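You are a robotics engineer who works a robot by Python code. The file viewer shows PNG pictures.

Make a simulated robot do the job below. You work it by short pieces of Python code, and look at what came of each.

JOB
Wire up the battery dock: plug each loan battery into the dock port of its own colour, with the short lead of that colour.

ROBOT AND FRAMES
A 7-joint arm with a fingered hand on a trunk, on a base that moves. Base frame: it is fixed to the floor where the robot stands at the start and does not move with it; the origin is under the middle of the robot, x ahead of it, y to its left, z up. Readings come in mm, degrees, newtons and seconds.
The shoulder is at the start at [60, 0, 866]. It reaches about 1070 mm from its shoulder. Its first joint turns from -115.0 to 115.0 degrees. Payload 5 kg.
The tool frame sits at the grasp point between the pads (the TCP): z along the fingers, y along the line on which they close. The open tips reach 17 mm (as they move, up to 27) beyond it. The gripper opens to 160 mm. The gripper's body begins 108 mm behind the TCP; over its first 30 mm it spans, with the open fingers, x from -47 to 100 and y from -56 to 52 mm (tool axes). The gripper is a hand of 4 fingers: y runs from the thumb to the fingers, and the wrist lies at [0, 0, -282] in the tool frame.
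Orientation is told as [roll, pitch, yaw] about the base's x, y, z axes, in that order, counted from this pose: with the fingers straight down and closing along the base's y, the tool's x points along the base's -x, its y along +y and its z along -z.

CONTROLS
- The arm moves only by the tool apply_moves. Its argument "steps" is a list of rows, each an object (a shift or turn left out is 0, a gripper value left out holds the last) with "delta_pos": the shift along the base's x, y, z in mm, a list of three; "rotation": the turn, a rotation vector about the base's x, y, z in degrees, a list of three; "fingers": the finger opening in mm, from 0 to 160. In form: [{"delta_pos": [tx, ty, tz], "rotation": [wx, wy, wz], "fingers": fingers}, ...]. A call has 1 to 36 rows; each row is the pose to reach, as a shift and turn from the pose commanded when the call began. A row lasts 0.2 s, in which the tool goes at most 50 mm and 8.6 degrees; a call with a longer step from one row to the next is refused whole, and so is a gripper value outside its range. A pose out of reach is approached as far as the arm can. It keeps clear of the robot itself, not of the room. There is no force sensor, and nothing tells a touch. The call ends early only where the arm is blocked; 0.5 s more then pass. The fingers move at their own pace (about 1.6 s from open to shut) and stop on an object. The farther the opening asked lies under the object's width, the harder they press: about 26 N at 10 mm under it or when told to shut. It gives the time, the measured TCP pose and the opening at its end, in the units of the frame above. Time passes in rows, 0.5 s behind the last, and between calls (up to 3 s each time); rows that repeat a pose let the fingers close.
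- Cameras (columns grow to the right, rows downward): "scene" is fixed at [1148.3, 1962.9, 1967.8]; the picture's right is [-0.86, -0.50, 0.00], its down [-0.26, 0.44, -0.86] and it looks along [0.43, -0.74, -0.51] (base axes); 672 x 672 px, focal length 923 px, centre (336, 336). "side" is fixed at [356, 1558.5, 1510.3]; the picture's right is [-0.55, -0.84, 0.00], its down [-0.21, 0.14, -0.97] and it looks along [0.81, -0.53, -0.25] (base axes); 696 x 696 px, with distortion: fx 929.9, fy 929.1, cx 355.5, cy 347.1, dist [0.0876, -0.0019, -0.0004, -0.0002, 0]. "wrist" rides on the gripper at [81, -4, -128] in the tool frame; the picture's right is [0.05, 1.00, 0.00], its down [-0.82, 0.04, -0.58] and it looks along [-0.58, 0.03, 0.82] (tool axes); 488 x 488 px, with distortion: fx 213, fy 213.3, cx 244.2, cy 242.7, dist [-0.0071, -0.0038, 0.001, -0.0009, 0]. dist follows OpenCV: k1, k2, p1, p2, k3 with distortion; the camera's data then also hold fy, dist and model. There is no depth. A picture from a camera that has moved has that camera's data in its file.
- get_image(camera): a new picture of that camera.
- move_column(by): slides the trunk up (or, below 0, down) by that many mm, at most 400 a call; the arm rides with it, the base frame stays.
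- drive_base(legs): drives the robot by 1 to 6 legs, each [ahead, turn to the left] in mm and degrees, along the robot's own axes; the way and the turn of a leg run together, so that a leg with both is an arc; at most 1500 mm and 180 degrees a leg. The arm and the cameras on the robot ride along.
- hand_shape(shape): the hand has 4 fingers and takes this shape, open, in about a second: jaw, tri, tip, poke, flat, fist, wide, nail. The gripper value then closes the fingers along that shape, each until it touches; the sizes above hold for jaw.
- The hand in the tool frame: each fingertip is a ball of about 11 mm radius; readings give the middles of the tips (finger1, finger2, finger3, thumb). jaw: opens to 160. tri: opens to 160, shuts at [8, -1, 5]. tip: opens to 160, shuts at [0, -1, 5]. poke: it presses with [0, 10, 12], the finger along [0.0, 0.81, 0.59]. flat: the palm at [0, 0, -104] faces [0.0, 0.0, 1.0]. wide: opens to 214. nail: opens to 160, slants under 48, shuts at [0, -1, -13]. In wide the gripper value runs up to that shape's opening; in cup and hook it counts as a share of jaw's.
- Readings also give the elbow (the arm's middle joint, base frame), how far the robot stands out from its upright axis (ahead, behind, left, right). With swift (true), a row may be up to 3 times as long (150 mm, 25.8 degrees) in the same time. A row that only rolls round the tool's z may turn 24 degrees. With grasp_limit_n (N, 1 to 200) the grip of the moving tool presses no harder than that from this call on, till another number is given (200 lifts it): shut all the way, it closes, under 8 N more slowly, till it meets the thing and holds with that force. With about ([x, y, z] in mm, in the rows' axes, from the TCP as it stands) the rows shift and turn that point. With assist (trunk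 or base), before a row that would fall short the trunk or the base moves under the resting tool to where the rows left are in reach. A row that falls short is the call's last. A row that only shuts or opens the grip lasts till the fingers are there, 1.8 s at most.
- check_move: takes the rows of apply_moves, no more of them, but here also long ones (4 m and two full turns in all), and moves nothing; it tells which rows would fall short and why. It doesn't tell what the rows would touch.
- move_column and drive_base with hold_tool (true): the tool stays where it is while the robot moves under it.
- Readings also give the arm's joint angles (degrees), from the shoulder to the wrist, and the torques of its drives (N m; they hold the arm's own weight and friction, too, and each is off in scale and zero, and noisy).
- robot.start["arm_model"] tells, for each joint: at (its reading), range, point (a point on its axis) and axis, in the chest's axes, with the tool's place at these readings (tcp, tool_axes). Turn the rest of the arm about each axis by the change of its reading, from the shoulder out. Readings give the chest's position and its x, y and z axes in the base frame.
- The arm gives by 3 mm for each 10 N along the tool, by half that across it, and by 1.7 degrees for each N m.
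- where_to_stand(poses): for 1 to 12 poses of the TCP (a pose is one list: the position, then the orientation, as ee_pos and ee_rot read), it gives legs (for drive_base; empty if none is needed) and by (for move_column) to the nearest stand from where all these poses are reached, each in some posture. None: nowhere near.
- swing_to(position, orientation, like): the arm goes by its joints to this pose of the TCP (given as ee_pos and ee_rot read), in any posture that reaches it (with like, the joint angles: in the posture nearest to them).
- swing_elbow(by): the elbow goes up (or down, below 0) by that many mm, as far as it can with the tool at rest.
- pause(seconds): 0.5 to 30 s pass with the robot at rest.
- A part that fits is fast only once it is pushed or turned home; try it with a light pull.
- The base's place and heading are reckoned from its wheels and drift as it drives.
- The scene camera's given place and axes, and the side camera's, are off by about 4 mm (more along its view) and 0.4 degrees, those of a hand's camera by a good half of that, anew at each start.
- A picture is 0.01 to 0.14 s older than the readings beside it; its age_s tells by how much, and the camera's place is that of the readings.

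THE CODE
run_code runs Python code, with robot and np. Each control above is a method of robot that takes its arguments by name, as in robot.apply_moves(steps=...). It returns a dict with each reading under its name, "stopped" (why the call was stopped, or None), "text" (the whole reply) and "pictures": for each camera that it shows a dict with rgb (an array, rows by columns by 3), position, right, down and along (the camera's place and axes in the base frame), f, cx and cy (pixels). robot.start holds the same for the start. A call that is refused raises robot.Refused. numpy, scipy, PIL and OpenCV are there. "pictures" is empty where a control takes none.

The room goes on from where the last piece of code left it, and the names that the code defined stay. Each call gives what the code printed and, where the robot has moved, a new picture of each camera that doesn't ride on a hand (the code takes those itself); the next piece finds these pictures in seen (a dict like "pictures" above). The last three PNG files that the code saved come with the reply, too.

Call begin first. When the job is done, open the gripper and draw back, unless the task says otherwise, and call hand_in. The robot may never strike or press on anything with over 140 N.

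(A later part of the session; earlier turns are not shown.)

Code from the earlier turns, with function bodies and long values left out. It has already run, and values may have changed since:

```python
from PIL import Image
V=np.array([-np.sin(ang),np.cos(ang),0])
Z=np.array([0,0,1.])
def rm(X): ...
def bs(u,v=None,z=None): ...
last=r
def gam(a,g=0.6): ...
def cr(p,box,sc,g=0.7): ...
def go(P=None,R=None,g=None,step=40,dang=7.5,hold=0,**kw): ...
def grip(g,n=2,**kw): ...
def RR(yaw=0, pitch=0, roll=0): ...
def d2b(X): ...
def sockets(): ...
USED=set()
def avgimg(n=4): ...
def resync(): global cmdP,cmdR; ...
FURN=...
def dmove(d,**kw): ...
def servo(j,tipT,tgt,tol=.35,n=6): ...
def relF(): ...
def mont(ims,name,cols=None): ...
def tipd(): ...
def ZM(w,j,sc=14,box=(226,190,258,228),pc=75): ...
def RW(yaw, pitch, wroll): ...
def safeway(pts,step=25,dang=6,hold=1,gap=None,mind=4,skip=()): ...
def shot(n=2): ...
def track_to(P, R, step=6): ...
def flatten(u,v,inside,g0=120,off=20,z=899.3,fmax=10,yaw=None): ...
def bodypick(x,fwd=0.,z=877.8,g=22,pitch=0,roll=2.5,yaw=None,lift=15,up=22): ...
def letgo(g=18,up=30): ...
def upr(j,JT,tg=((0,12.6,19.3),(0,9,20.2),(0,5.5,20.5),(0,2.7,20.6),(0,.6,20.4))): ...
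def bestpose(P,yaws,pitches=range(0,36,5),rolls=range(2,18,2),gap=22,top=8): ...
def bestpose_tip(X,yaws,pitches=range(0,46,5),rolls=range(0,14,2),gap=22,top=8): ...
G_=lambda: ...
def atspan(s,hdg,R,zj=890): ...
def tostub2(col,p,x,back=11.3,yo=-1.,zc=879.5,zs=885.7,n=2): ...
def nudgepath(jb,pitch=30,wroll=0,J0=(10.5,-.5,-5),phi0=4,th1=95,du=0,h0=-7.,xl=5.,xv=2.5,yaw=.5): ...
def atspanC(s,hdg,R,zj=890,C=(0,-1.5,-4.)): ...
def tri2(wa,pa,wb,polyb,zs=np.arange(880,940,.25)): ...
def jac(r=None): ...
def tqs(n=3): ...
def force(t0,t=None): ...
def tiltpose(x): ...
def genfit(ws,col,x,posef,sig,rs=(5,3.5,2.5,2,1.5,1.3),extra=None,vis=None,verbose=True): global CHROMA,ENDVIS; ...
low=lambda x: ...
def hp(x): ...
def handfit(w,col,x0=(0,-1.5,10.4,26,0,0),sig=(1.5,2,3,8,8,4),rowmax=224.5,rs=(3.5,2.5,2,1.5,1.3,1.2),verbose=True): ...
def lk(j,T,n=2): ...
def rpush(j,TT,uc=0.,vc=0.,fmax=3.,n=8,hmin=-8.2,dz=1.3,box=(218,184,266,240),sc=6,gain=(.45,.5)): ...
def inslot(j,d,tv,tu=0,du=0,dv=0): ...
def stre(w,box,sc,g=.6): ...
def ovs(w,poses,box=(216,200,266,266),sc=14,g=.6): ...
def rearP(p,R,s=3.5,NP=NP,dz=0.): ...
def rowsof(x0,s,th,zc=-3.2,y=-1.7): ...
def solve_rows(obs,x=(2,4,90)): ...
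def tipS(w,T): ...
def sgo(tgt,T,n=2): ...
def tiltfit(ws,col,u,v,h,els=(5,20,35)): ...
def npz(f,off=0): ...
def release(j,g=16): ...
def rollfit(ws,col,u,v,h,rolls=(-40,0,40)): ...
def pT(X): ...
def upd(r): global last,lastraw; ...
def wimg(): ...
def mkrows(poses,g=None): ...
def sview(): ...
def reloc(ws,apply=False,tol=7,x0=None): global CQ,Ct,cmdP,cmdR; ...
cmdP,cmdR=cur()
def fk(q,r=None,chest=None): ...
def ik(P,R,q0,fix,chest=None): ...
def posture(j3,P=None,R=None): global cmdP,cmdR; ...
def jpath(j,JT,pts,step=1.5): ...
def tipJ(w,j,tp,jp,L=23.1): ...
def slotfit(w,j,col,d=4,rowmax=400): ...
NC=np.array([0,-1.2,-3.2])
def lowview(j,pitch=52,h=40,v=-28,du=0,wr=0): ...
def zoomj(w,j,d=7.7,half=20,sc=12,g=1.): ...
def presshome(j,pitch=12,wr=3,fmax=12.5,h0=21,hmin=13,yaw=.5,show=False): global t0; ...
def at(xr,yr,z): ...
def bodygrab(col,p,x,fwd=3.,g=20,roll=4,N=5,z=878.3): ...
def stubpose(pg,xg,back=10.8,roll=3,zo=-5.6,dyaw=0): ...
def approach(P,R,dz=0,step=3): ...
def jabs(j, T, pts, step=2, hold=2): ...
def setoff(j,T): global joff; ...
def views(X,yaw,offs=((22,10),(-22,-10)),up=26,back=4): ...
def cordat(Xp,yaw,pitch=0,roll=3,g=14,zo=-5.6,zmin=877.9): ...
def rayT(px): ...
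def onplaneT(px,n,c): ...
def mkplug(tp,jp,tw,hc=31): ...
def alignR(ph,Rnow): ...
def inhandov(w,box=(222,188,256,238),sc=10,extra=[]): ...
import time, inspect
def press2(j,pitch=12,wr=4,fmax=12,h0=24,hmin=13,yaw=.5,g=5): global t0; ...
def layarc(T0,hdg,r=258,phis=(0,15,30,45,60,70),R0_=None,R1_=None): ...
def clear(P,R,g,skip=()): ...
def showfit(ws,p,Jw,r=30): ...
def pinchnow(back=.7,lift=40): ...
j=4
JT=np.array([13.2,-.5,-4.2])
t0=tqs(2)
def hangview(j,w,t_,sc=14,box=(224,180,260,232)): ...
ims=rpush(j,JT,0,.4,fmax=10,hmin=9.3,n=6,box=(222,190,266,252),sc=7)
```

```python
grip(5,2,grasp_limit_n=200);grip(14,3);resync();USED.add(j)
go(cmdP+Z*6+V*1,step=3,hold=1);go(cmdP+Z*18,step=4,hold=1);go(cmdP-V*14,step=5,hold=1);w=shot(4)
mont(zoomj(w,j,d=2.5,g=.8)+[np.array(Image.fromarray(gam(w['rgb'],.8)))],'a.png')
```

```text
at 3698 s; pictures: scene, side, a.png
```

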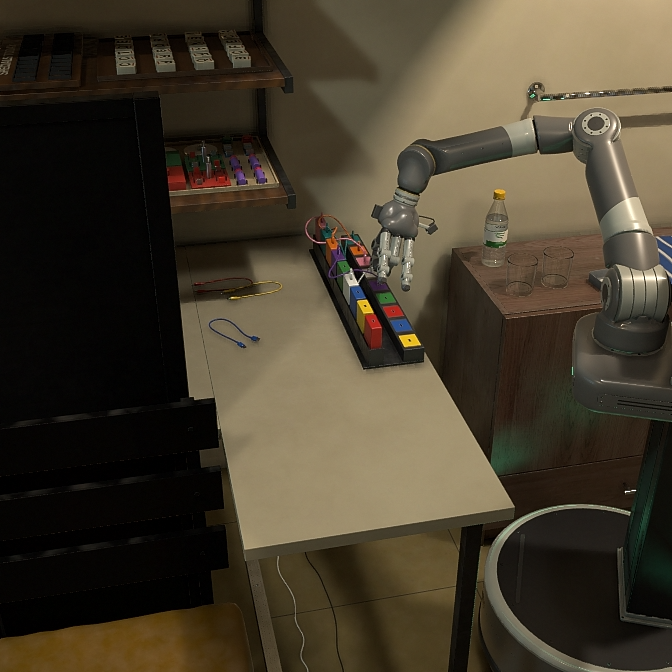

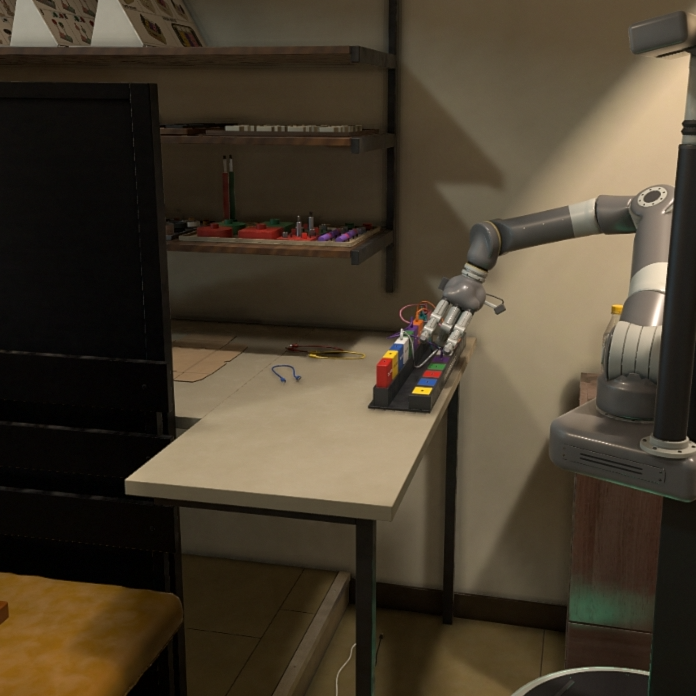

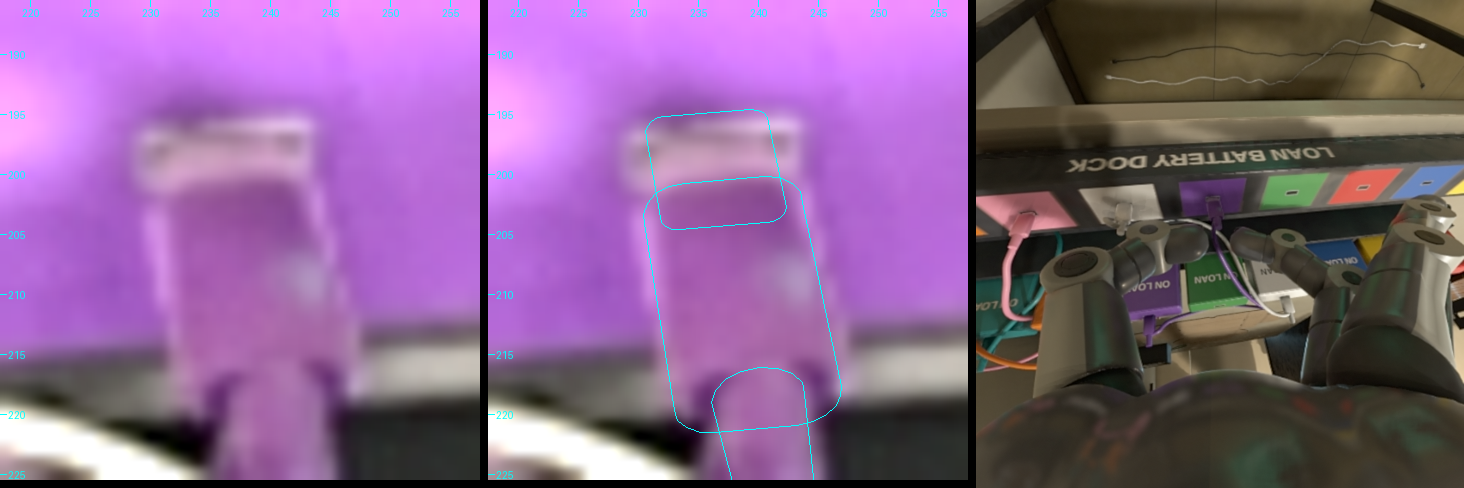

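```python
Rp=RW(.5,12,3);P=d2b(sockets()[j]+[0,0,35])-Rp@NC
safeway([(P+Z*4,Rp),(P,Rp)],step=8,dang=4,skip=(j,));grip(4,4);print('tipd',tipd())
w,t_=servo(j,NC,(0.3,0,27),tol=.3);print(t_);t0=tqs(3)
ims=[ZM(w,j,6,(222,196,266,250))]+rpush(j,NC,0.3,0,fmax=4,n=6,hmin=13,box=(222,196,266,250),sc=6)
mont(ims,'a.png',7)
```

```text
min dock ('plug5', 18.0, [0, -39, -13]) [1236.17 1625.39  954.03] furn ('shelf1', 161.6, [-52, 0, -137]) [1235.87 1624.34  956.63]
tipd 26.5
[ 0.54  0.22 26.8 ]
[ 0.68  0.4  25.4 ] [-0.27 -0.02 -0.01] 26.5
[ 0.72  0.3  24.58] [-0.28 -0.16 -0.01] 25.5
[ 0.1   0.05 23.91] [-1.17 -0.49 -1.01] 25.9
[ 0.42 -0.43 23.67] [-1.35  0.46 -3.  ] 25.9
[ 1.26 -0.49 23.22] [-2.13  1.24 -5.15] 25.6
at 3705 s; pictures: scene, side, a.png
```

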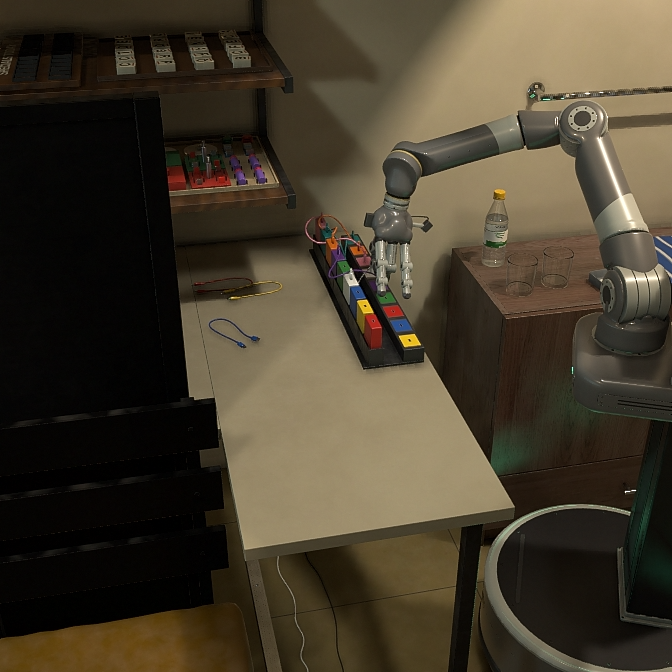

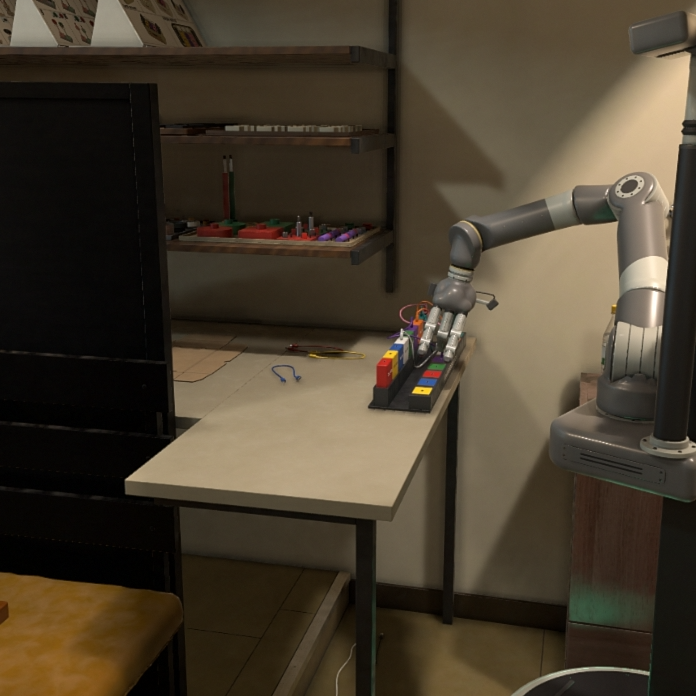

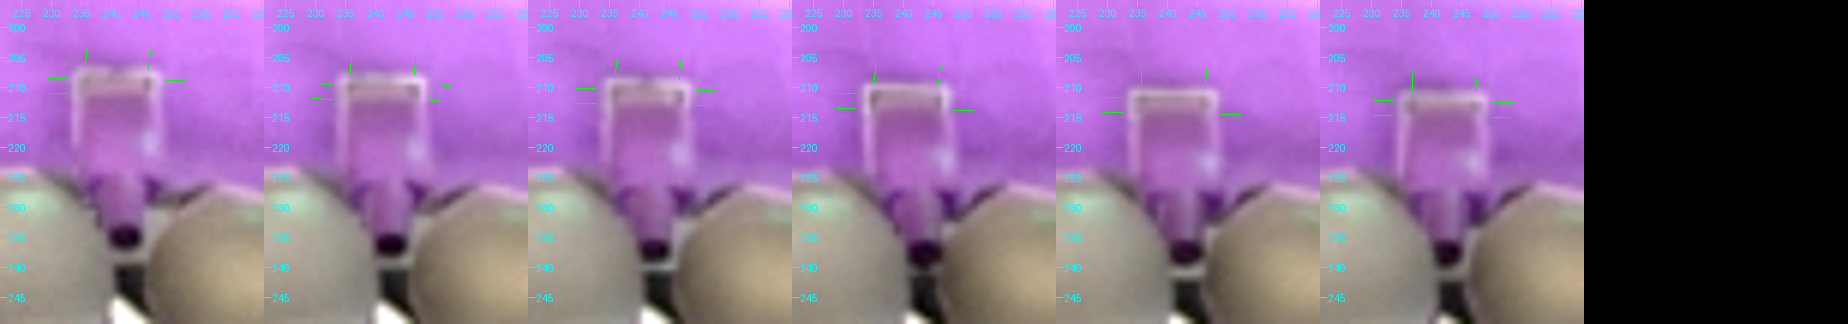

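```python
ims=rpush(j,NC,0.4,0,fmax=12.5,n=12,hmin=13.5,box=(222,196,266,250),sc=5)
im=release(j)
mont(ims,'a.png',6);w=lowview(j);mont([im]+zoomj(w,j,g=.7),'b.png')
```

```text
[ 0.32 -0.22 22.77] [-2.07  2.02 -5.98] 25.6
[ 0.82 -0.18 22.07] [-2.92  2.25 -7.58] 25.6
[ 1.08 -1.16 21.42] [-3.28  2.55 -9.17] 25.6
[ 0.81 -0.98 21.37] [ -3.97   2.62 -10.4 ] 26.6
[ 1.28 -0.24 20.82] [ -4.63   3.23 -12.85] 26.1
left [-0.85 -0.33 -1.81]
min dock ('bar', 28.5, [30, 124, -14]) [1237.48 1595.68  960.69] furn ('cabinet', 136.1, [88, -4, -137]) [1237.48 1595.68  960.69]
at 3718 s; pictures: scene, side, a.png, b.png
```

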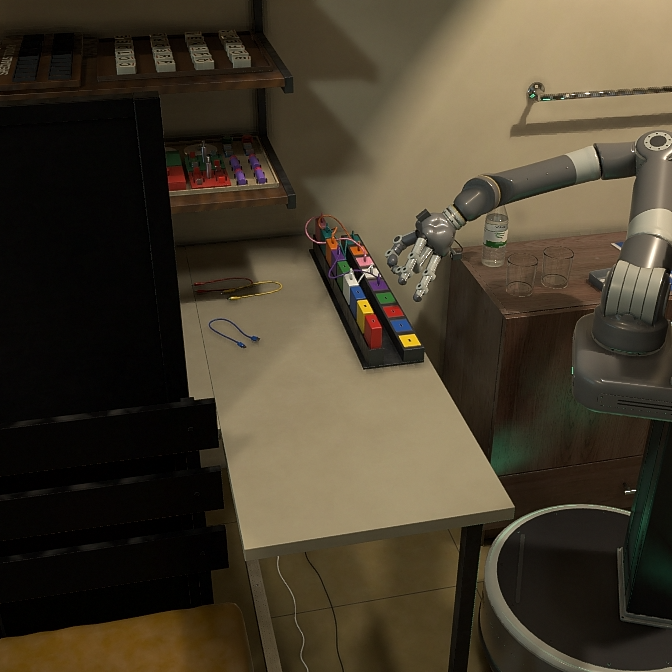

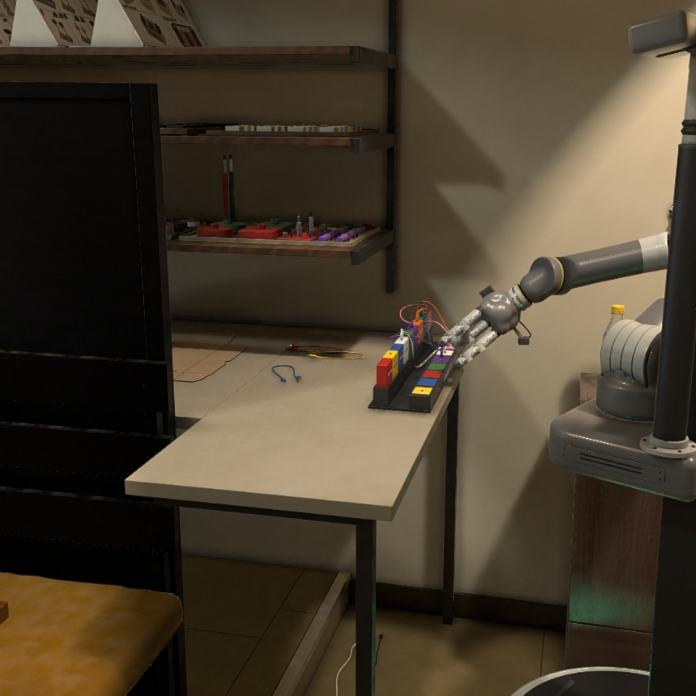

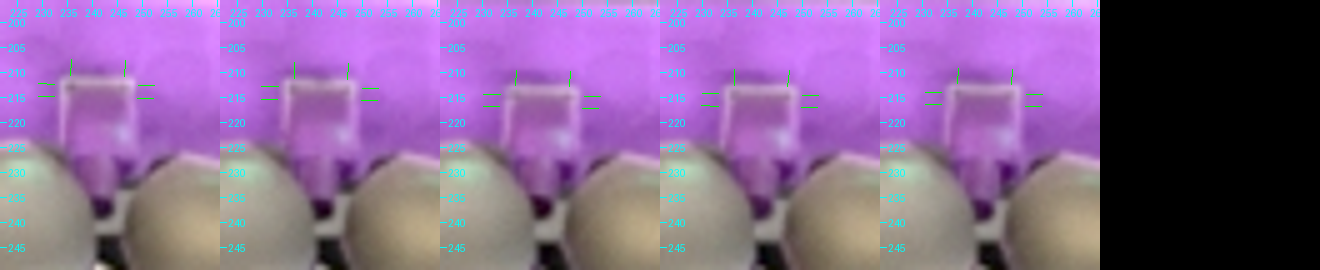

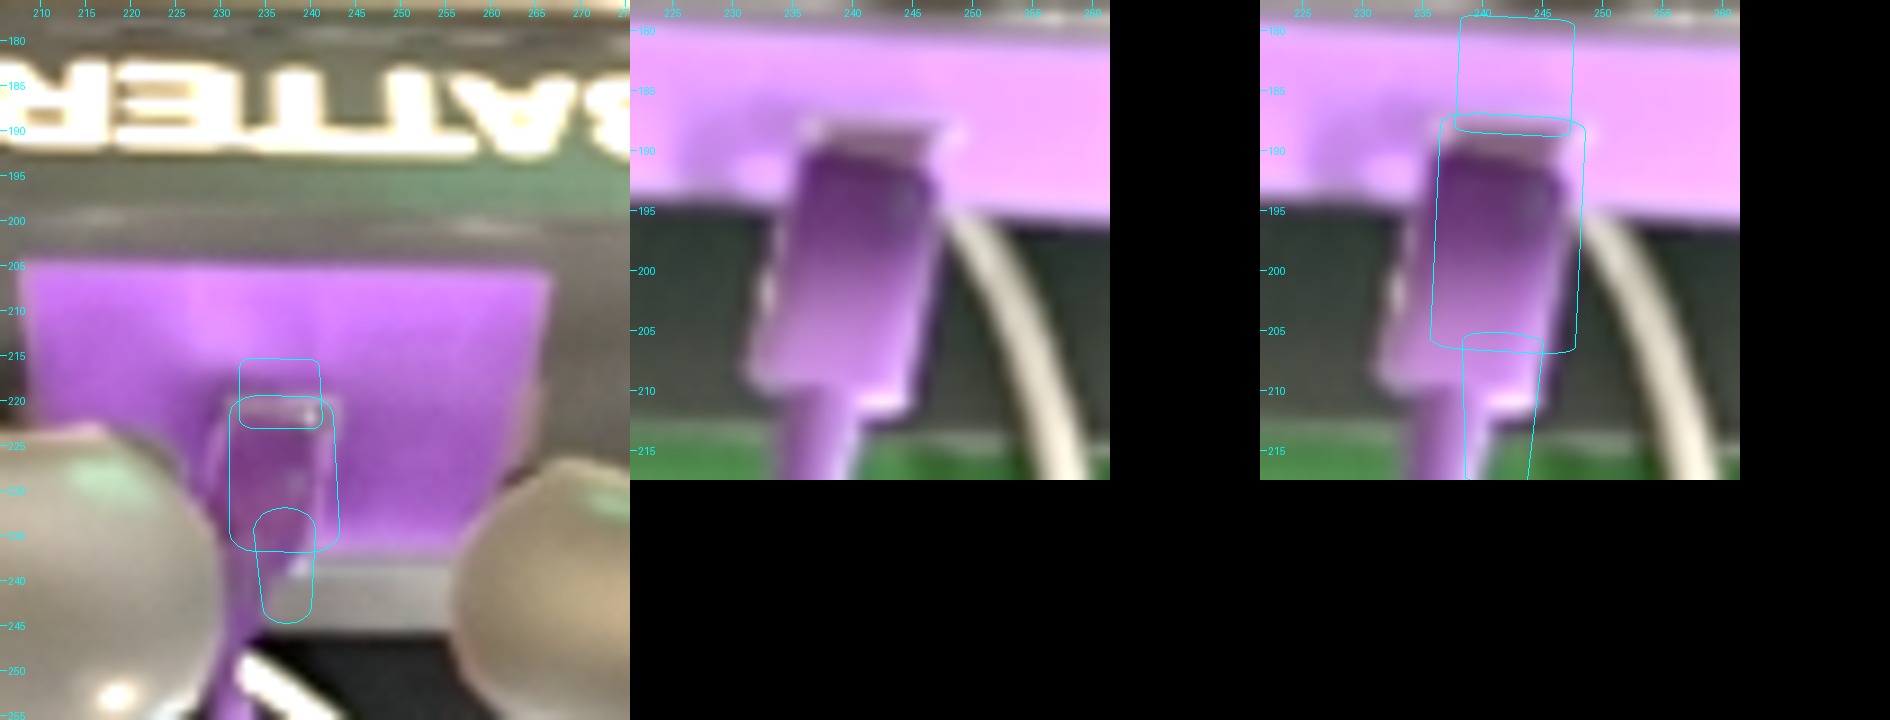

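```python
Rp=RW(.5,10,0);P=d2b(sockets()[j]+[2.5,0,33])-Rp@NC
safeway([(P+Z*8,Rp),(P,Rp)],step=10,dang=4,skip=(j,));grip(4,4);print('tipd',tipd())
w,t_=servo(j,NC,(2.6,0.3,24.5),tol=.35);print(t_);t0=tqs(3);ims=[ZM(w,j,7,(222,196,266,250))]
for q in [(2.2,0.3,22.8),(.5,.3,22.6),(-.8,.3,22.4)]:
    dmove(np.array(q)-t_);w,t_=lk(j,NC);print(t_,force(t0),tipd());ims.append(ZM(w,j,7,(222,196,266,250)))
mont(ims,'a.png',6)
```

```text
min dock ('plug5', 18.8, [0, -39, -13]) [1238.54 1624.25  950.54] furn ('cabinet', 144.3, [88, -4, -137]) [1237.58 1598.28  960.49]
tipd 27.0
[ 2.36  0.08 24.53]
[ 1.54  0.22 22.92] [ 0.16  0.62 -0.72] 27.0
[ 0.66  0.49 22.81] [-0.09  0.5  -0.58] 27.0
[-0.32  0.68 22.81] [ 0.07  0.38 -0.32] 27.0
at 3727 s; pictures: scene, side, a.png
```

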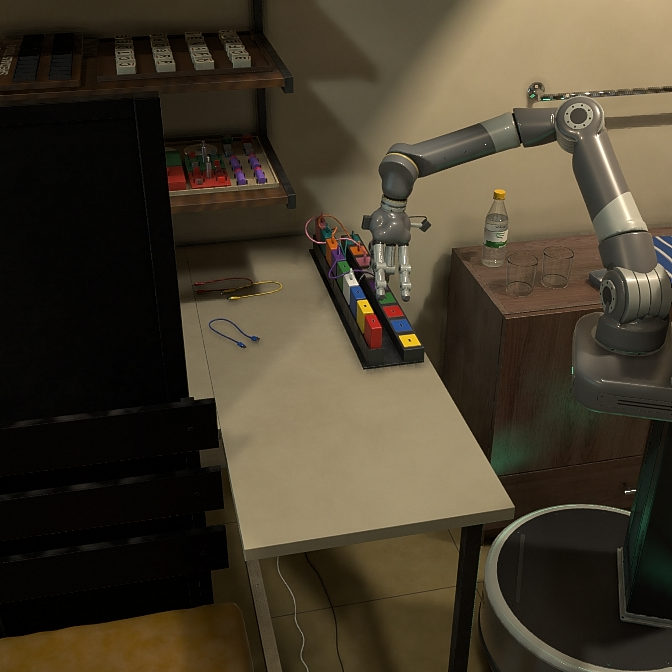

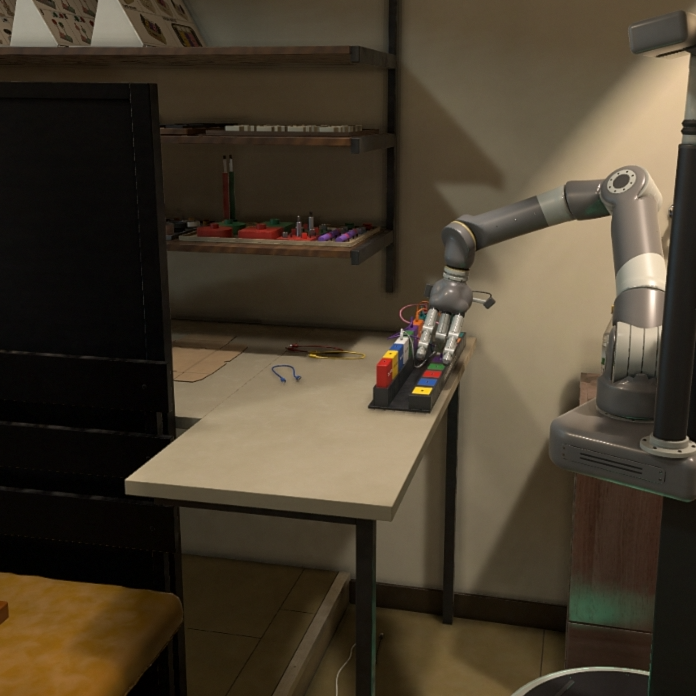

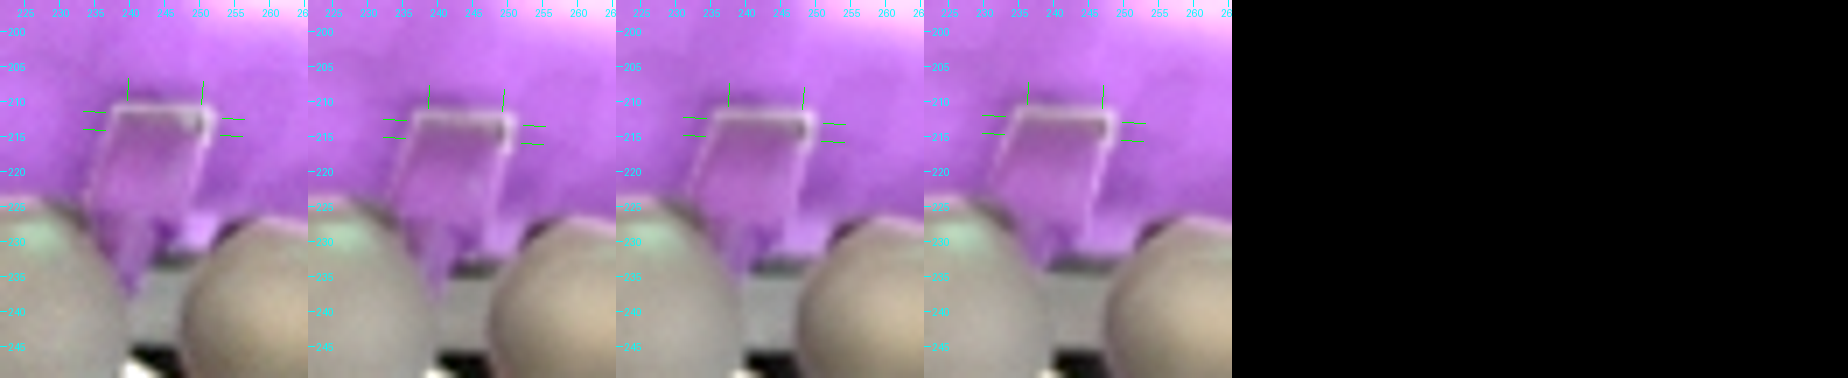

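```python
grip(13,3);Rp=RW(.5,6,6);P=d2b(sockets()[j]+[1.5,.3,24])-Rp@NC
print(clear(P-Z*10,Rp,0,skip=(j,)))
go(P,Rp,step=4,dang=3,hold=1)
w,t_=servo(j,NC,(1.8,0.3,17.3),tol=.4);print(t_);t0=tqs(3);ims=[ZM(w,j,7,(218,200,266,254))]
grip(0,5,grasp_limit_n=8);w,t_=lk(j,NC);print(t_,force(t0),tipd(),last['fingertips']);ims.append(ZM(w,j,7,(218,200,266,254)))
for q in [(.3,.3,17.2)]:
    dmove(np.array(q)-t_);w,t_=lk(j,NC);print(t_,force(t0),tipd());ims.append(ZM(w,j,7,(218,200,266,254)))
mont(ims,'a.png',6)
```

```text
(('bar', 3.1, [30, 100, 4]), ('shelf1', 156.0, [-52, 0, -137]))
[ 2.14  0.63 17.74]
[ 2.05  0.6  18.3 ] [ 0.02 -0.41 -1.25] 26.799999999999997 [[29.5, 105.5, 0.2], [-0.5, 10.6, -12.0], [-30.3, 97.5, 3.8], [0.2, -16.2, -14.0]]
[ 0.34  0.12 18.12] [-1.3  -0.73 -3.74] 27.7
at 3735 s; pictures: scene, side, a.png
```

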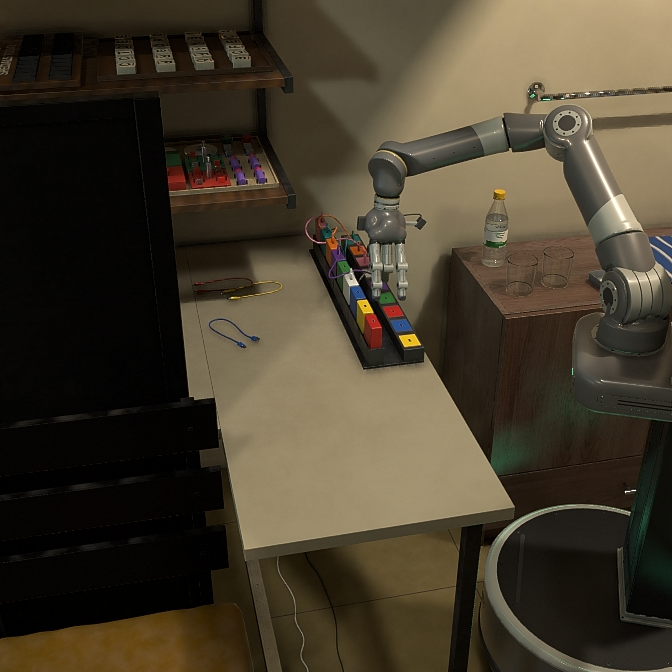

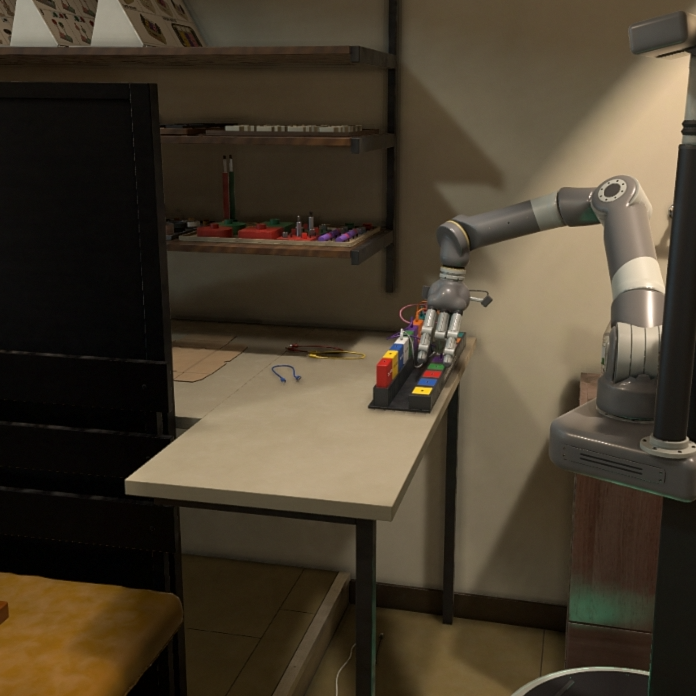

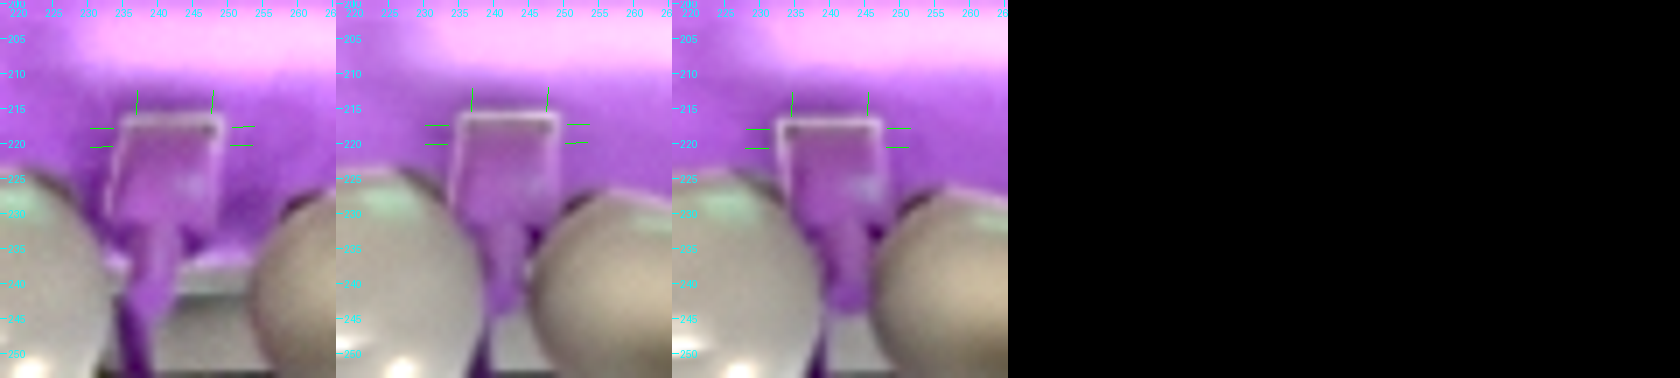

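```python
ims=rpush(j,NC,0.7,0.2,fmax=13,n=10,hmin=13.,box=(222,200,266,254),sc=6)
mont(ims,'a.png',7)
```

```text
[ 0.57  0.16 18.03] [-0.02 -0.16 -5.77] 27.7
[ 0.21  0.47 17.71] [ 0.38 -0.07 -7.65] 27.7
[ 0.5   0.64 17.39] [ 0.33  0.2  -8.96] 28.3
[ 0.77  1.13 14.81] [ 1.01 -0.1  -7.55] 28.3
[ 0.62  0.76 13.76] [ 0.49 -1.14 -7.11] 27.6
[ 0.39  0.61 13.43] [ 0.53 -1.53 -8.83] 27.6
[ 0.21  0.39 12.99] [  2.08  -2.4  -10.28] 27.6
at 3739 s; pictures: scene, side, a.png
```

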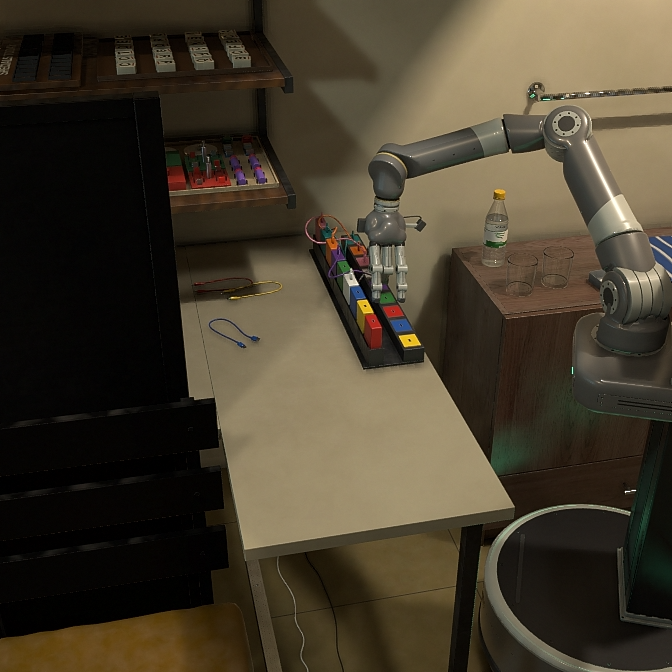

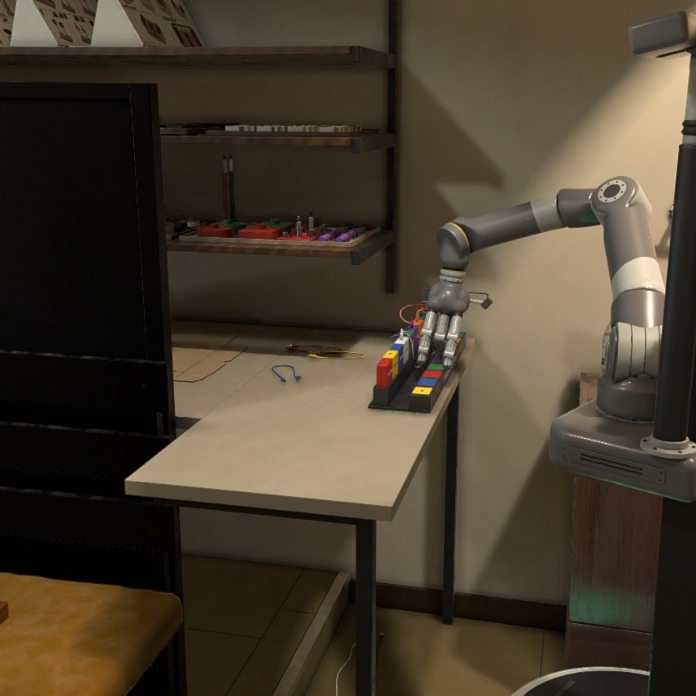

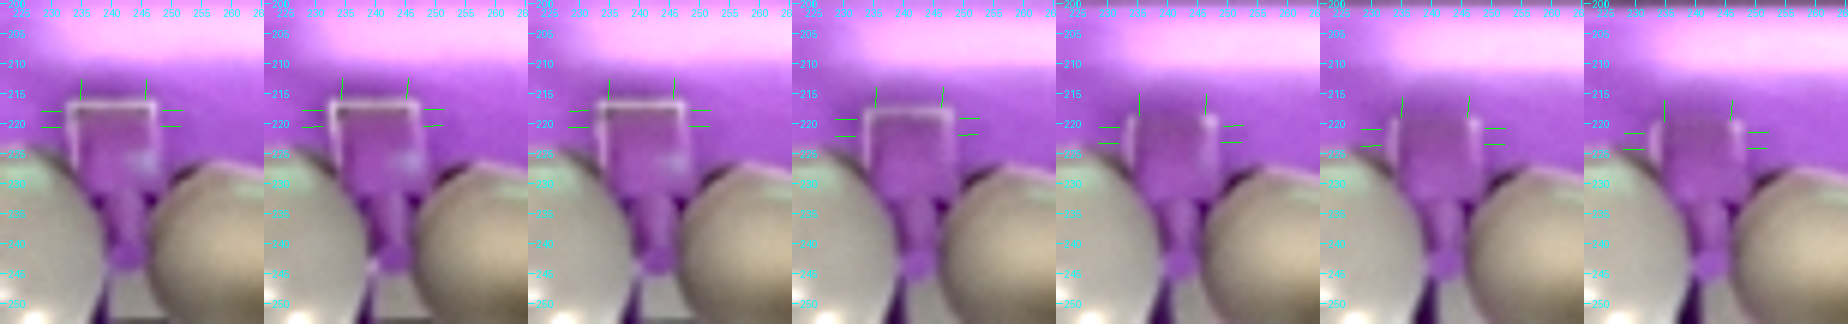

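```python
im=release(j);w=lowview(j);mont([im]+zoomj(w,j,g=.7),'a.png')
safeway([(cmdP+Z*60,cmdR),(bs(1220,1700,1090),RR(.5,5,0))],step=20,dang=6,hold=2);w=shot(3)
Image.fromarray(cr(w['rgb'],(0,0,488,300),3.2,.8)).save('b.png');print(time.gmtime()[3:5])
```

```text
left [ 1.98 -2.31 -1.7 ]
min dock ('plug5', 23.5, [0, -40, -13]) [1237.39 1600.26  952.16] furn ('cabinet', 136.1, [88, -4, -137]) [1237.48 1595.68  960.69]
min dock ('bar', 43.3, [30, 124, -14]) [1237.48 1595.68  980.69] furn ('shelf1', 64.6, [-52, 0, -137]) [1220. 1700. 1090.]
(9, 22)
at 3751 s; pictures: scene, side, a.png, b.png
```

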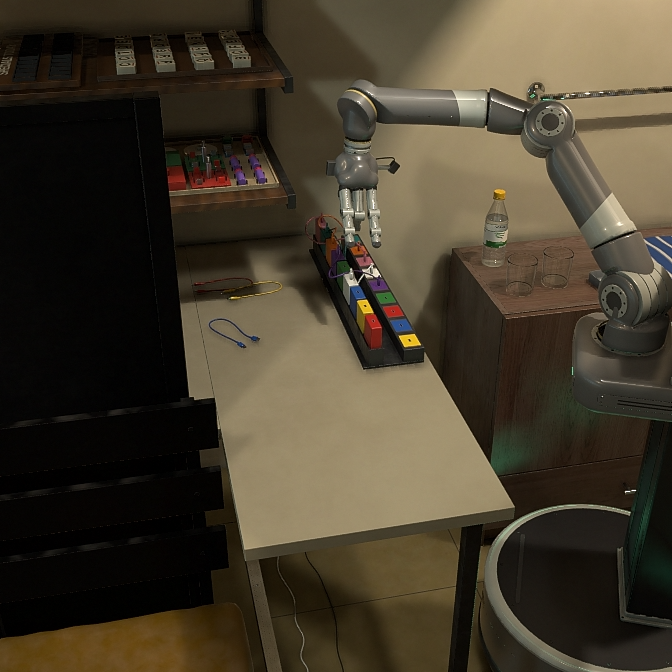

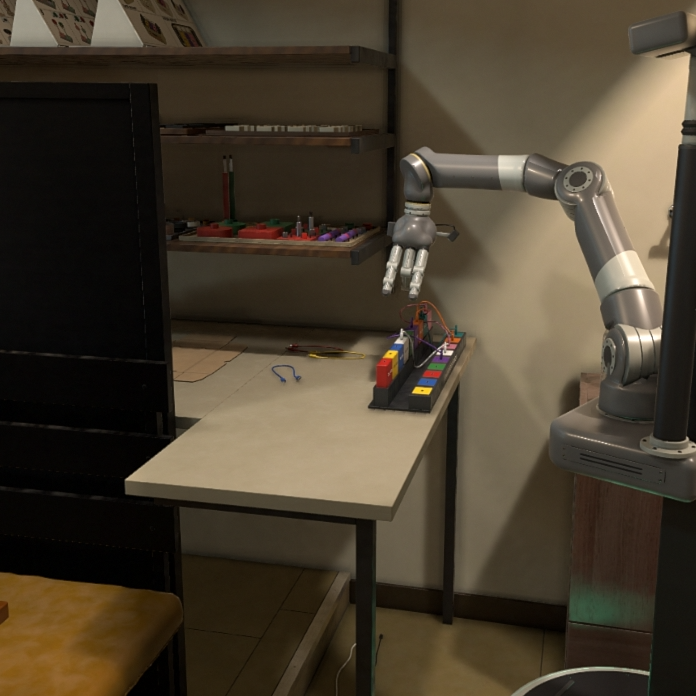

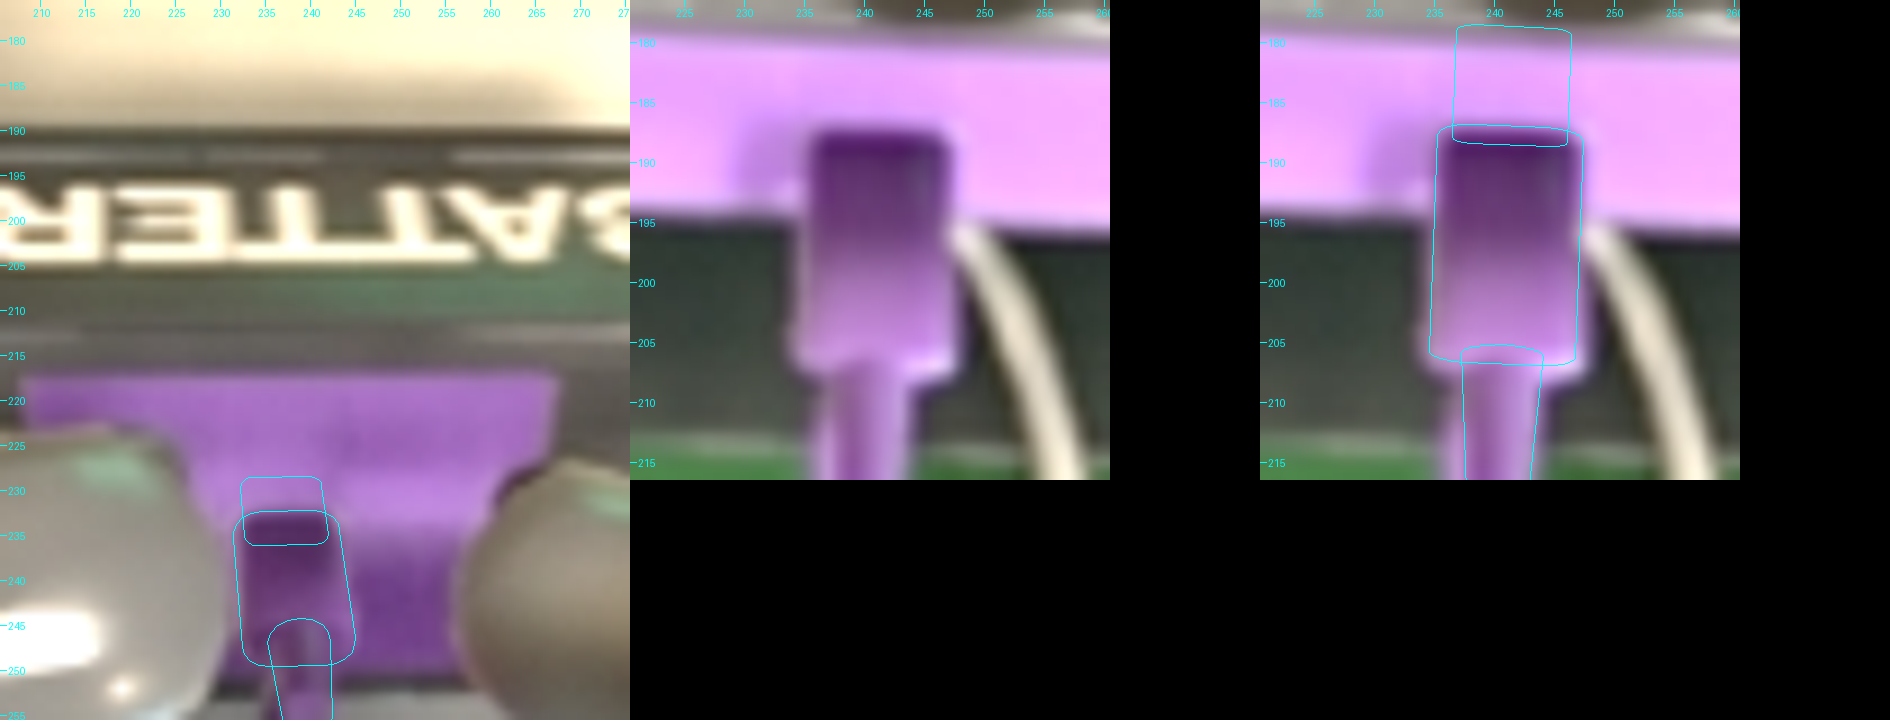

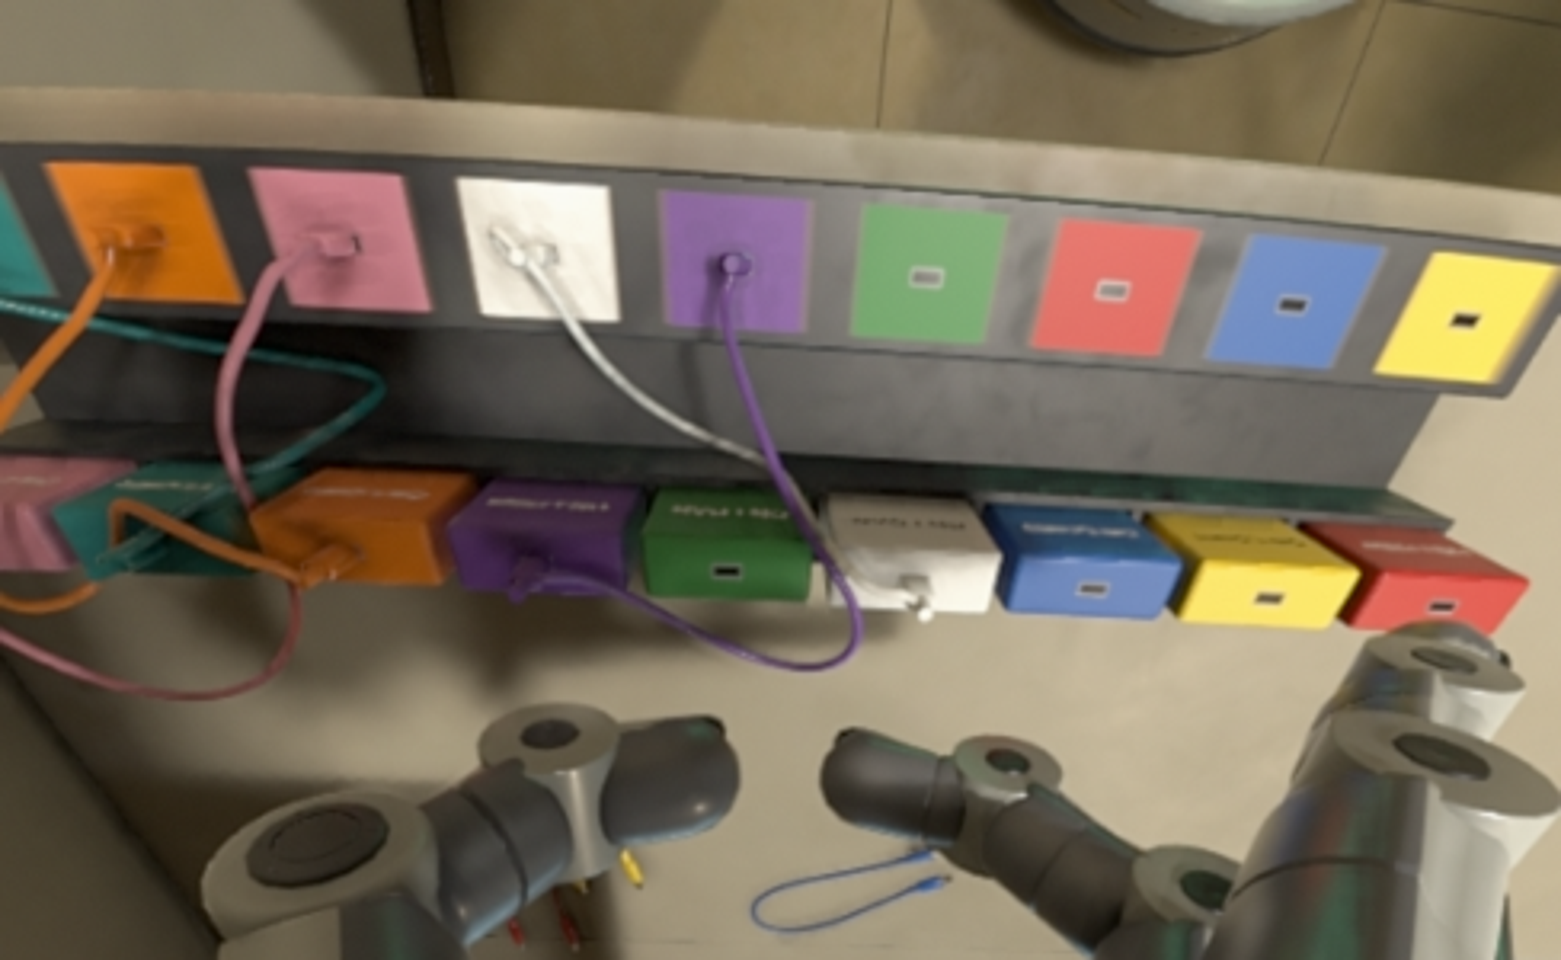

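```python
print(FURN);print(rm(np.array([1148.3,1962.9,1967.8])),rm(np.array([356,1558.5,1510.3])),rm(np.array([0,0,0.])))
print({k:v for k,v in last.items() if k not in('pictures','text')})
R1=RR(0,35,0)
safeway([(bs(1060,1760,1130),RR(0,15,0)),(bs(1000,1980,1200),R1)],step=30,dang=6,hold=2)
w1=avgimg(3);Image.fromarray(cr(w1['rgb'],(0,0,488,488),2.5,.7)).save('a.png');print(last['joint angles'])
```

```text
{'shelf1': ((1228, 1820, 1140), (1720, 3200, 1300)), 'shelf2': ((1228, 1820, 1400), (1720, 3200, 1500)), 'shelf3': ((1228, 1820, 1650), (1720, 3200, 1900)), 'wall': ((1700, 0, 0), (1900, 4000, 2500)), 'panel': ((740, 2100, 0), (810, 3200, 1560)), 'chair': ((100, 2090, 0), (760, 3200, 1000)), 'bottle': ((1430, 1100, 700), (1600, 1270, 1015)), 'cabinet': ((1210, 200, 0), (1700, 1292, 910))}
[-656.24 2177.37 1967.8 ] [-899.33 1321.69 1510.3 ] [0. 0. 0.]
{'stopped': None, 'clock': 3751.3, 'ee_pos': [np.float64(2074.5046595901094), np.float64(263.8695558659116), np.float64(1089.6456566289467)], 'ee_rot': [np.float64(0.4000000000000006), np.float64(-4.799999999999994), np.float64(43.35863555523569)], 'finger_gap': 16.5, 'shape': 'nail', 'fingertips': [[30.7, 122.1, -12.5], [0.3, 19.0, -11.8], [-30.0, 125.4, -15.2], [0.3, -21.7, -14.6]], 'joint angles': [45.5, 41.9, 59.5, 65.7, -65.4, 103.1, -141.5], 'joint torques': [0.88, -25.38, 7.09, -6.77, 0.08, -0.02, 0.15], 'elbow': [np.float64(1689.4650207921443), np.float64(106.9754305637431), np.float64(1339.4456566289466)], "joints allow a turn about the tool's z of": [330.0, -30.0], 'trunk travel left (down, up)': [-674.0, 316.0], 'robot x, y, heading': [1375.6, 190.6, 17.9], 'stands out': [738.0, 302.0, 345.0, 345.0], 'chest position': [np.float64(1376.084235233304), np.float64(185.7547631486552), np.float64(1064.9456566289466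)], 'chest axes': array([[ 0.95,  0.31,  0.  ],
       [-0.31,  0.95,  0.  ],
       [ 0.  , -0.  ,  1.  ]]), 'corr': True}
min dock ('plug12', 97.3, [0, 33, -10]) [1193.33 1710.   1096.67] furn ('shelf1', 66.1, [-52, 0, -137]) [1193.33 1710.   1096.67]
[14.2, 47.1, 62.5, 46.6, -65.9, 80.5, -110.7]
at 3755 s; pictures: scene, side, a.png
```

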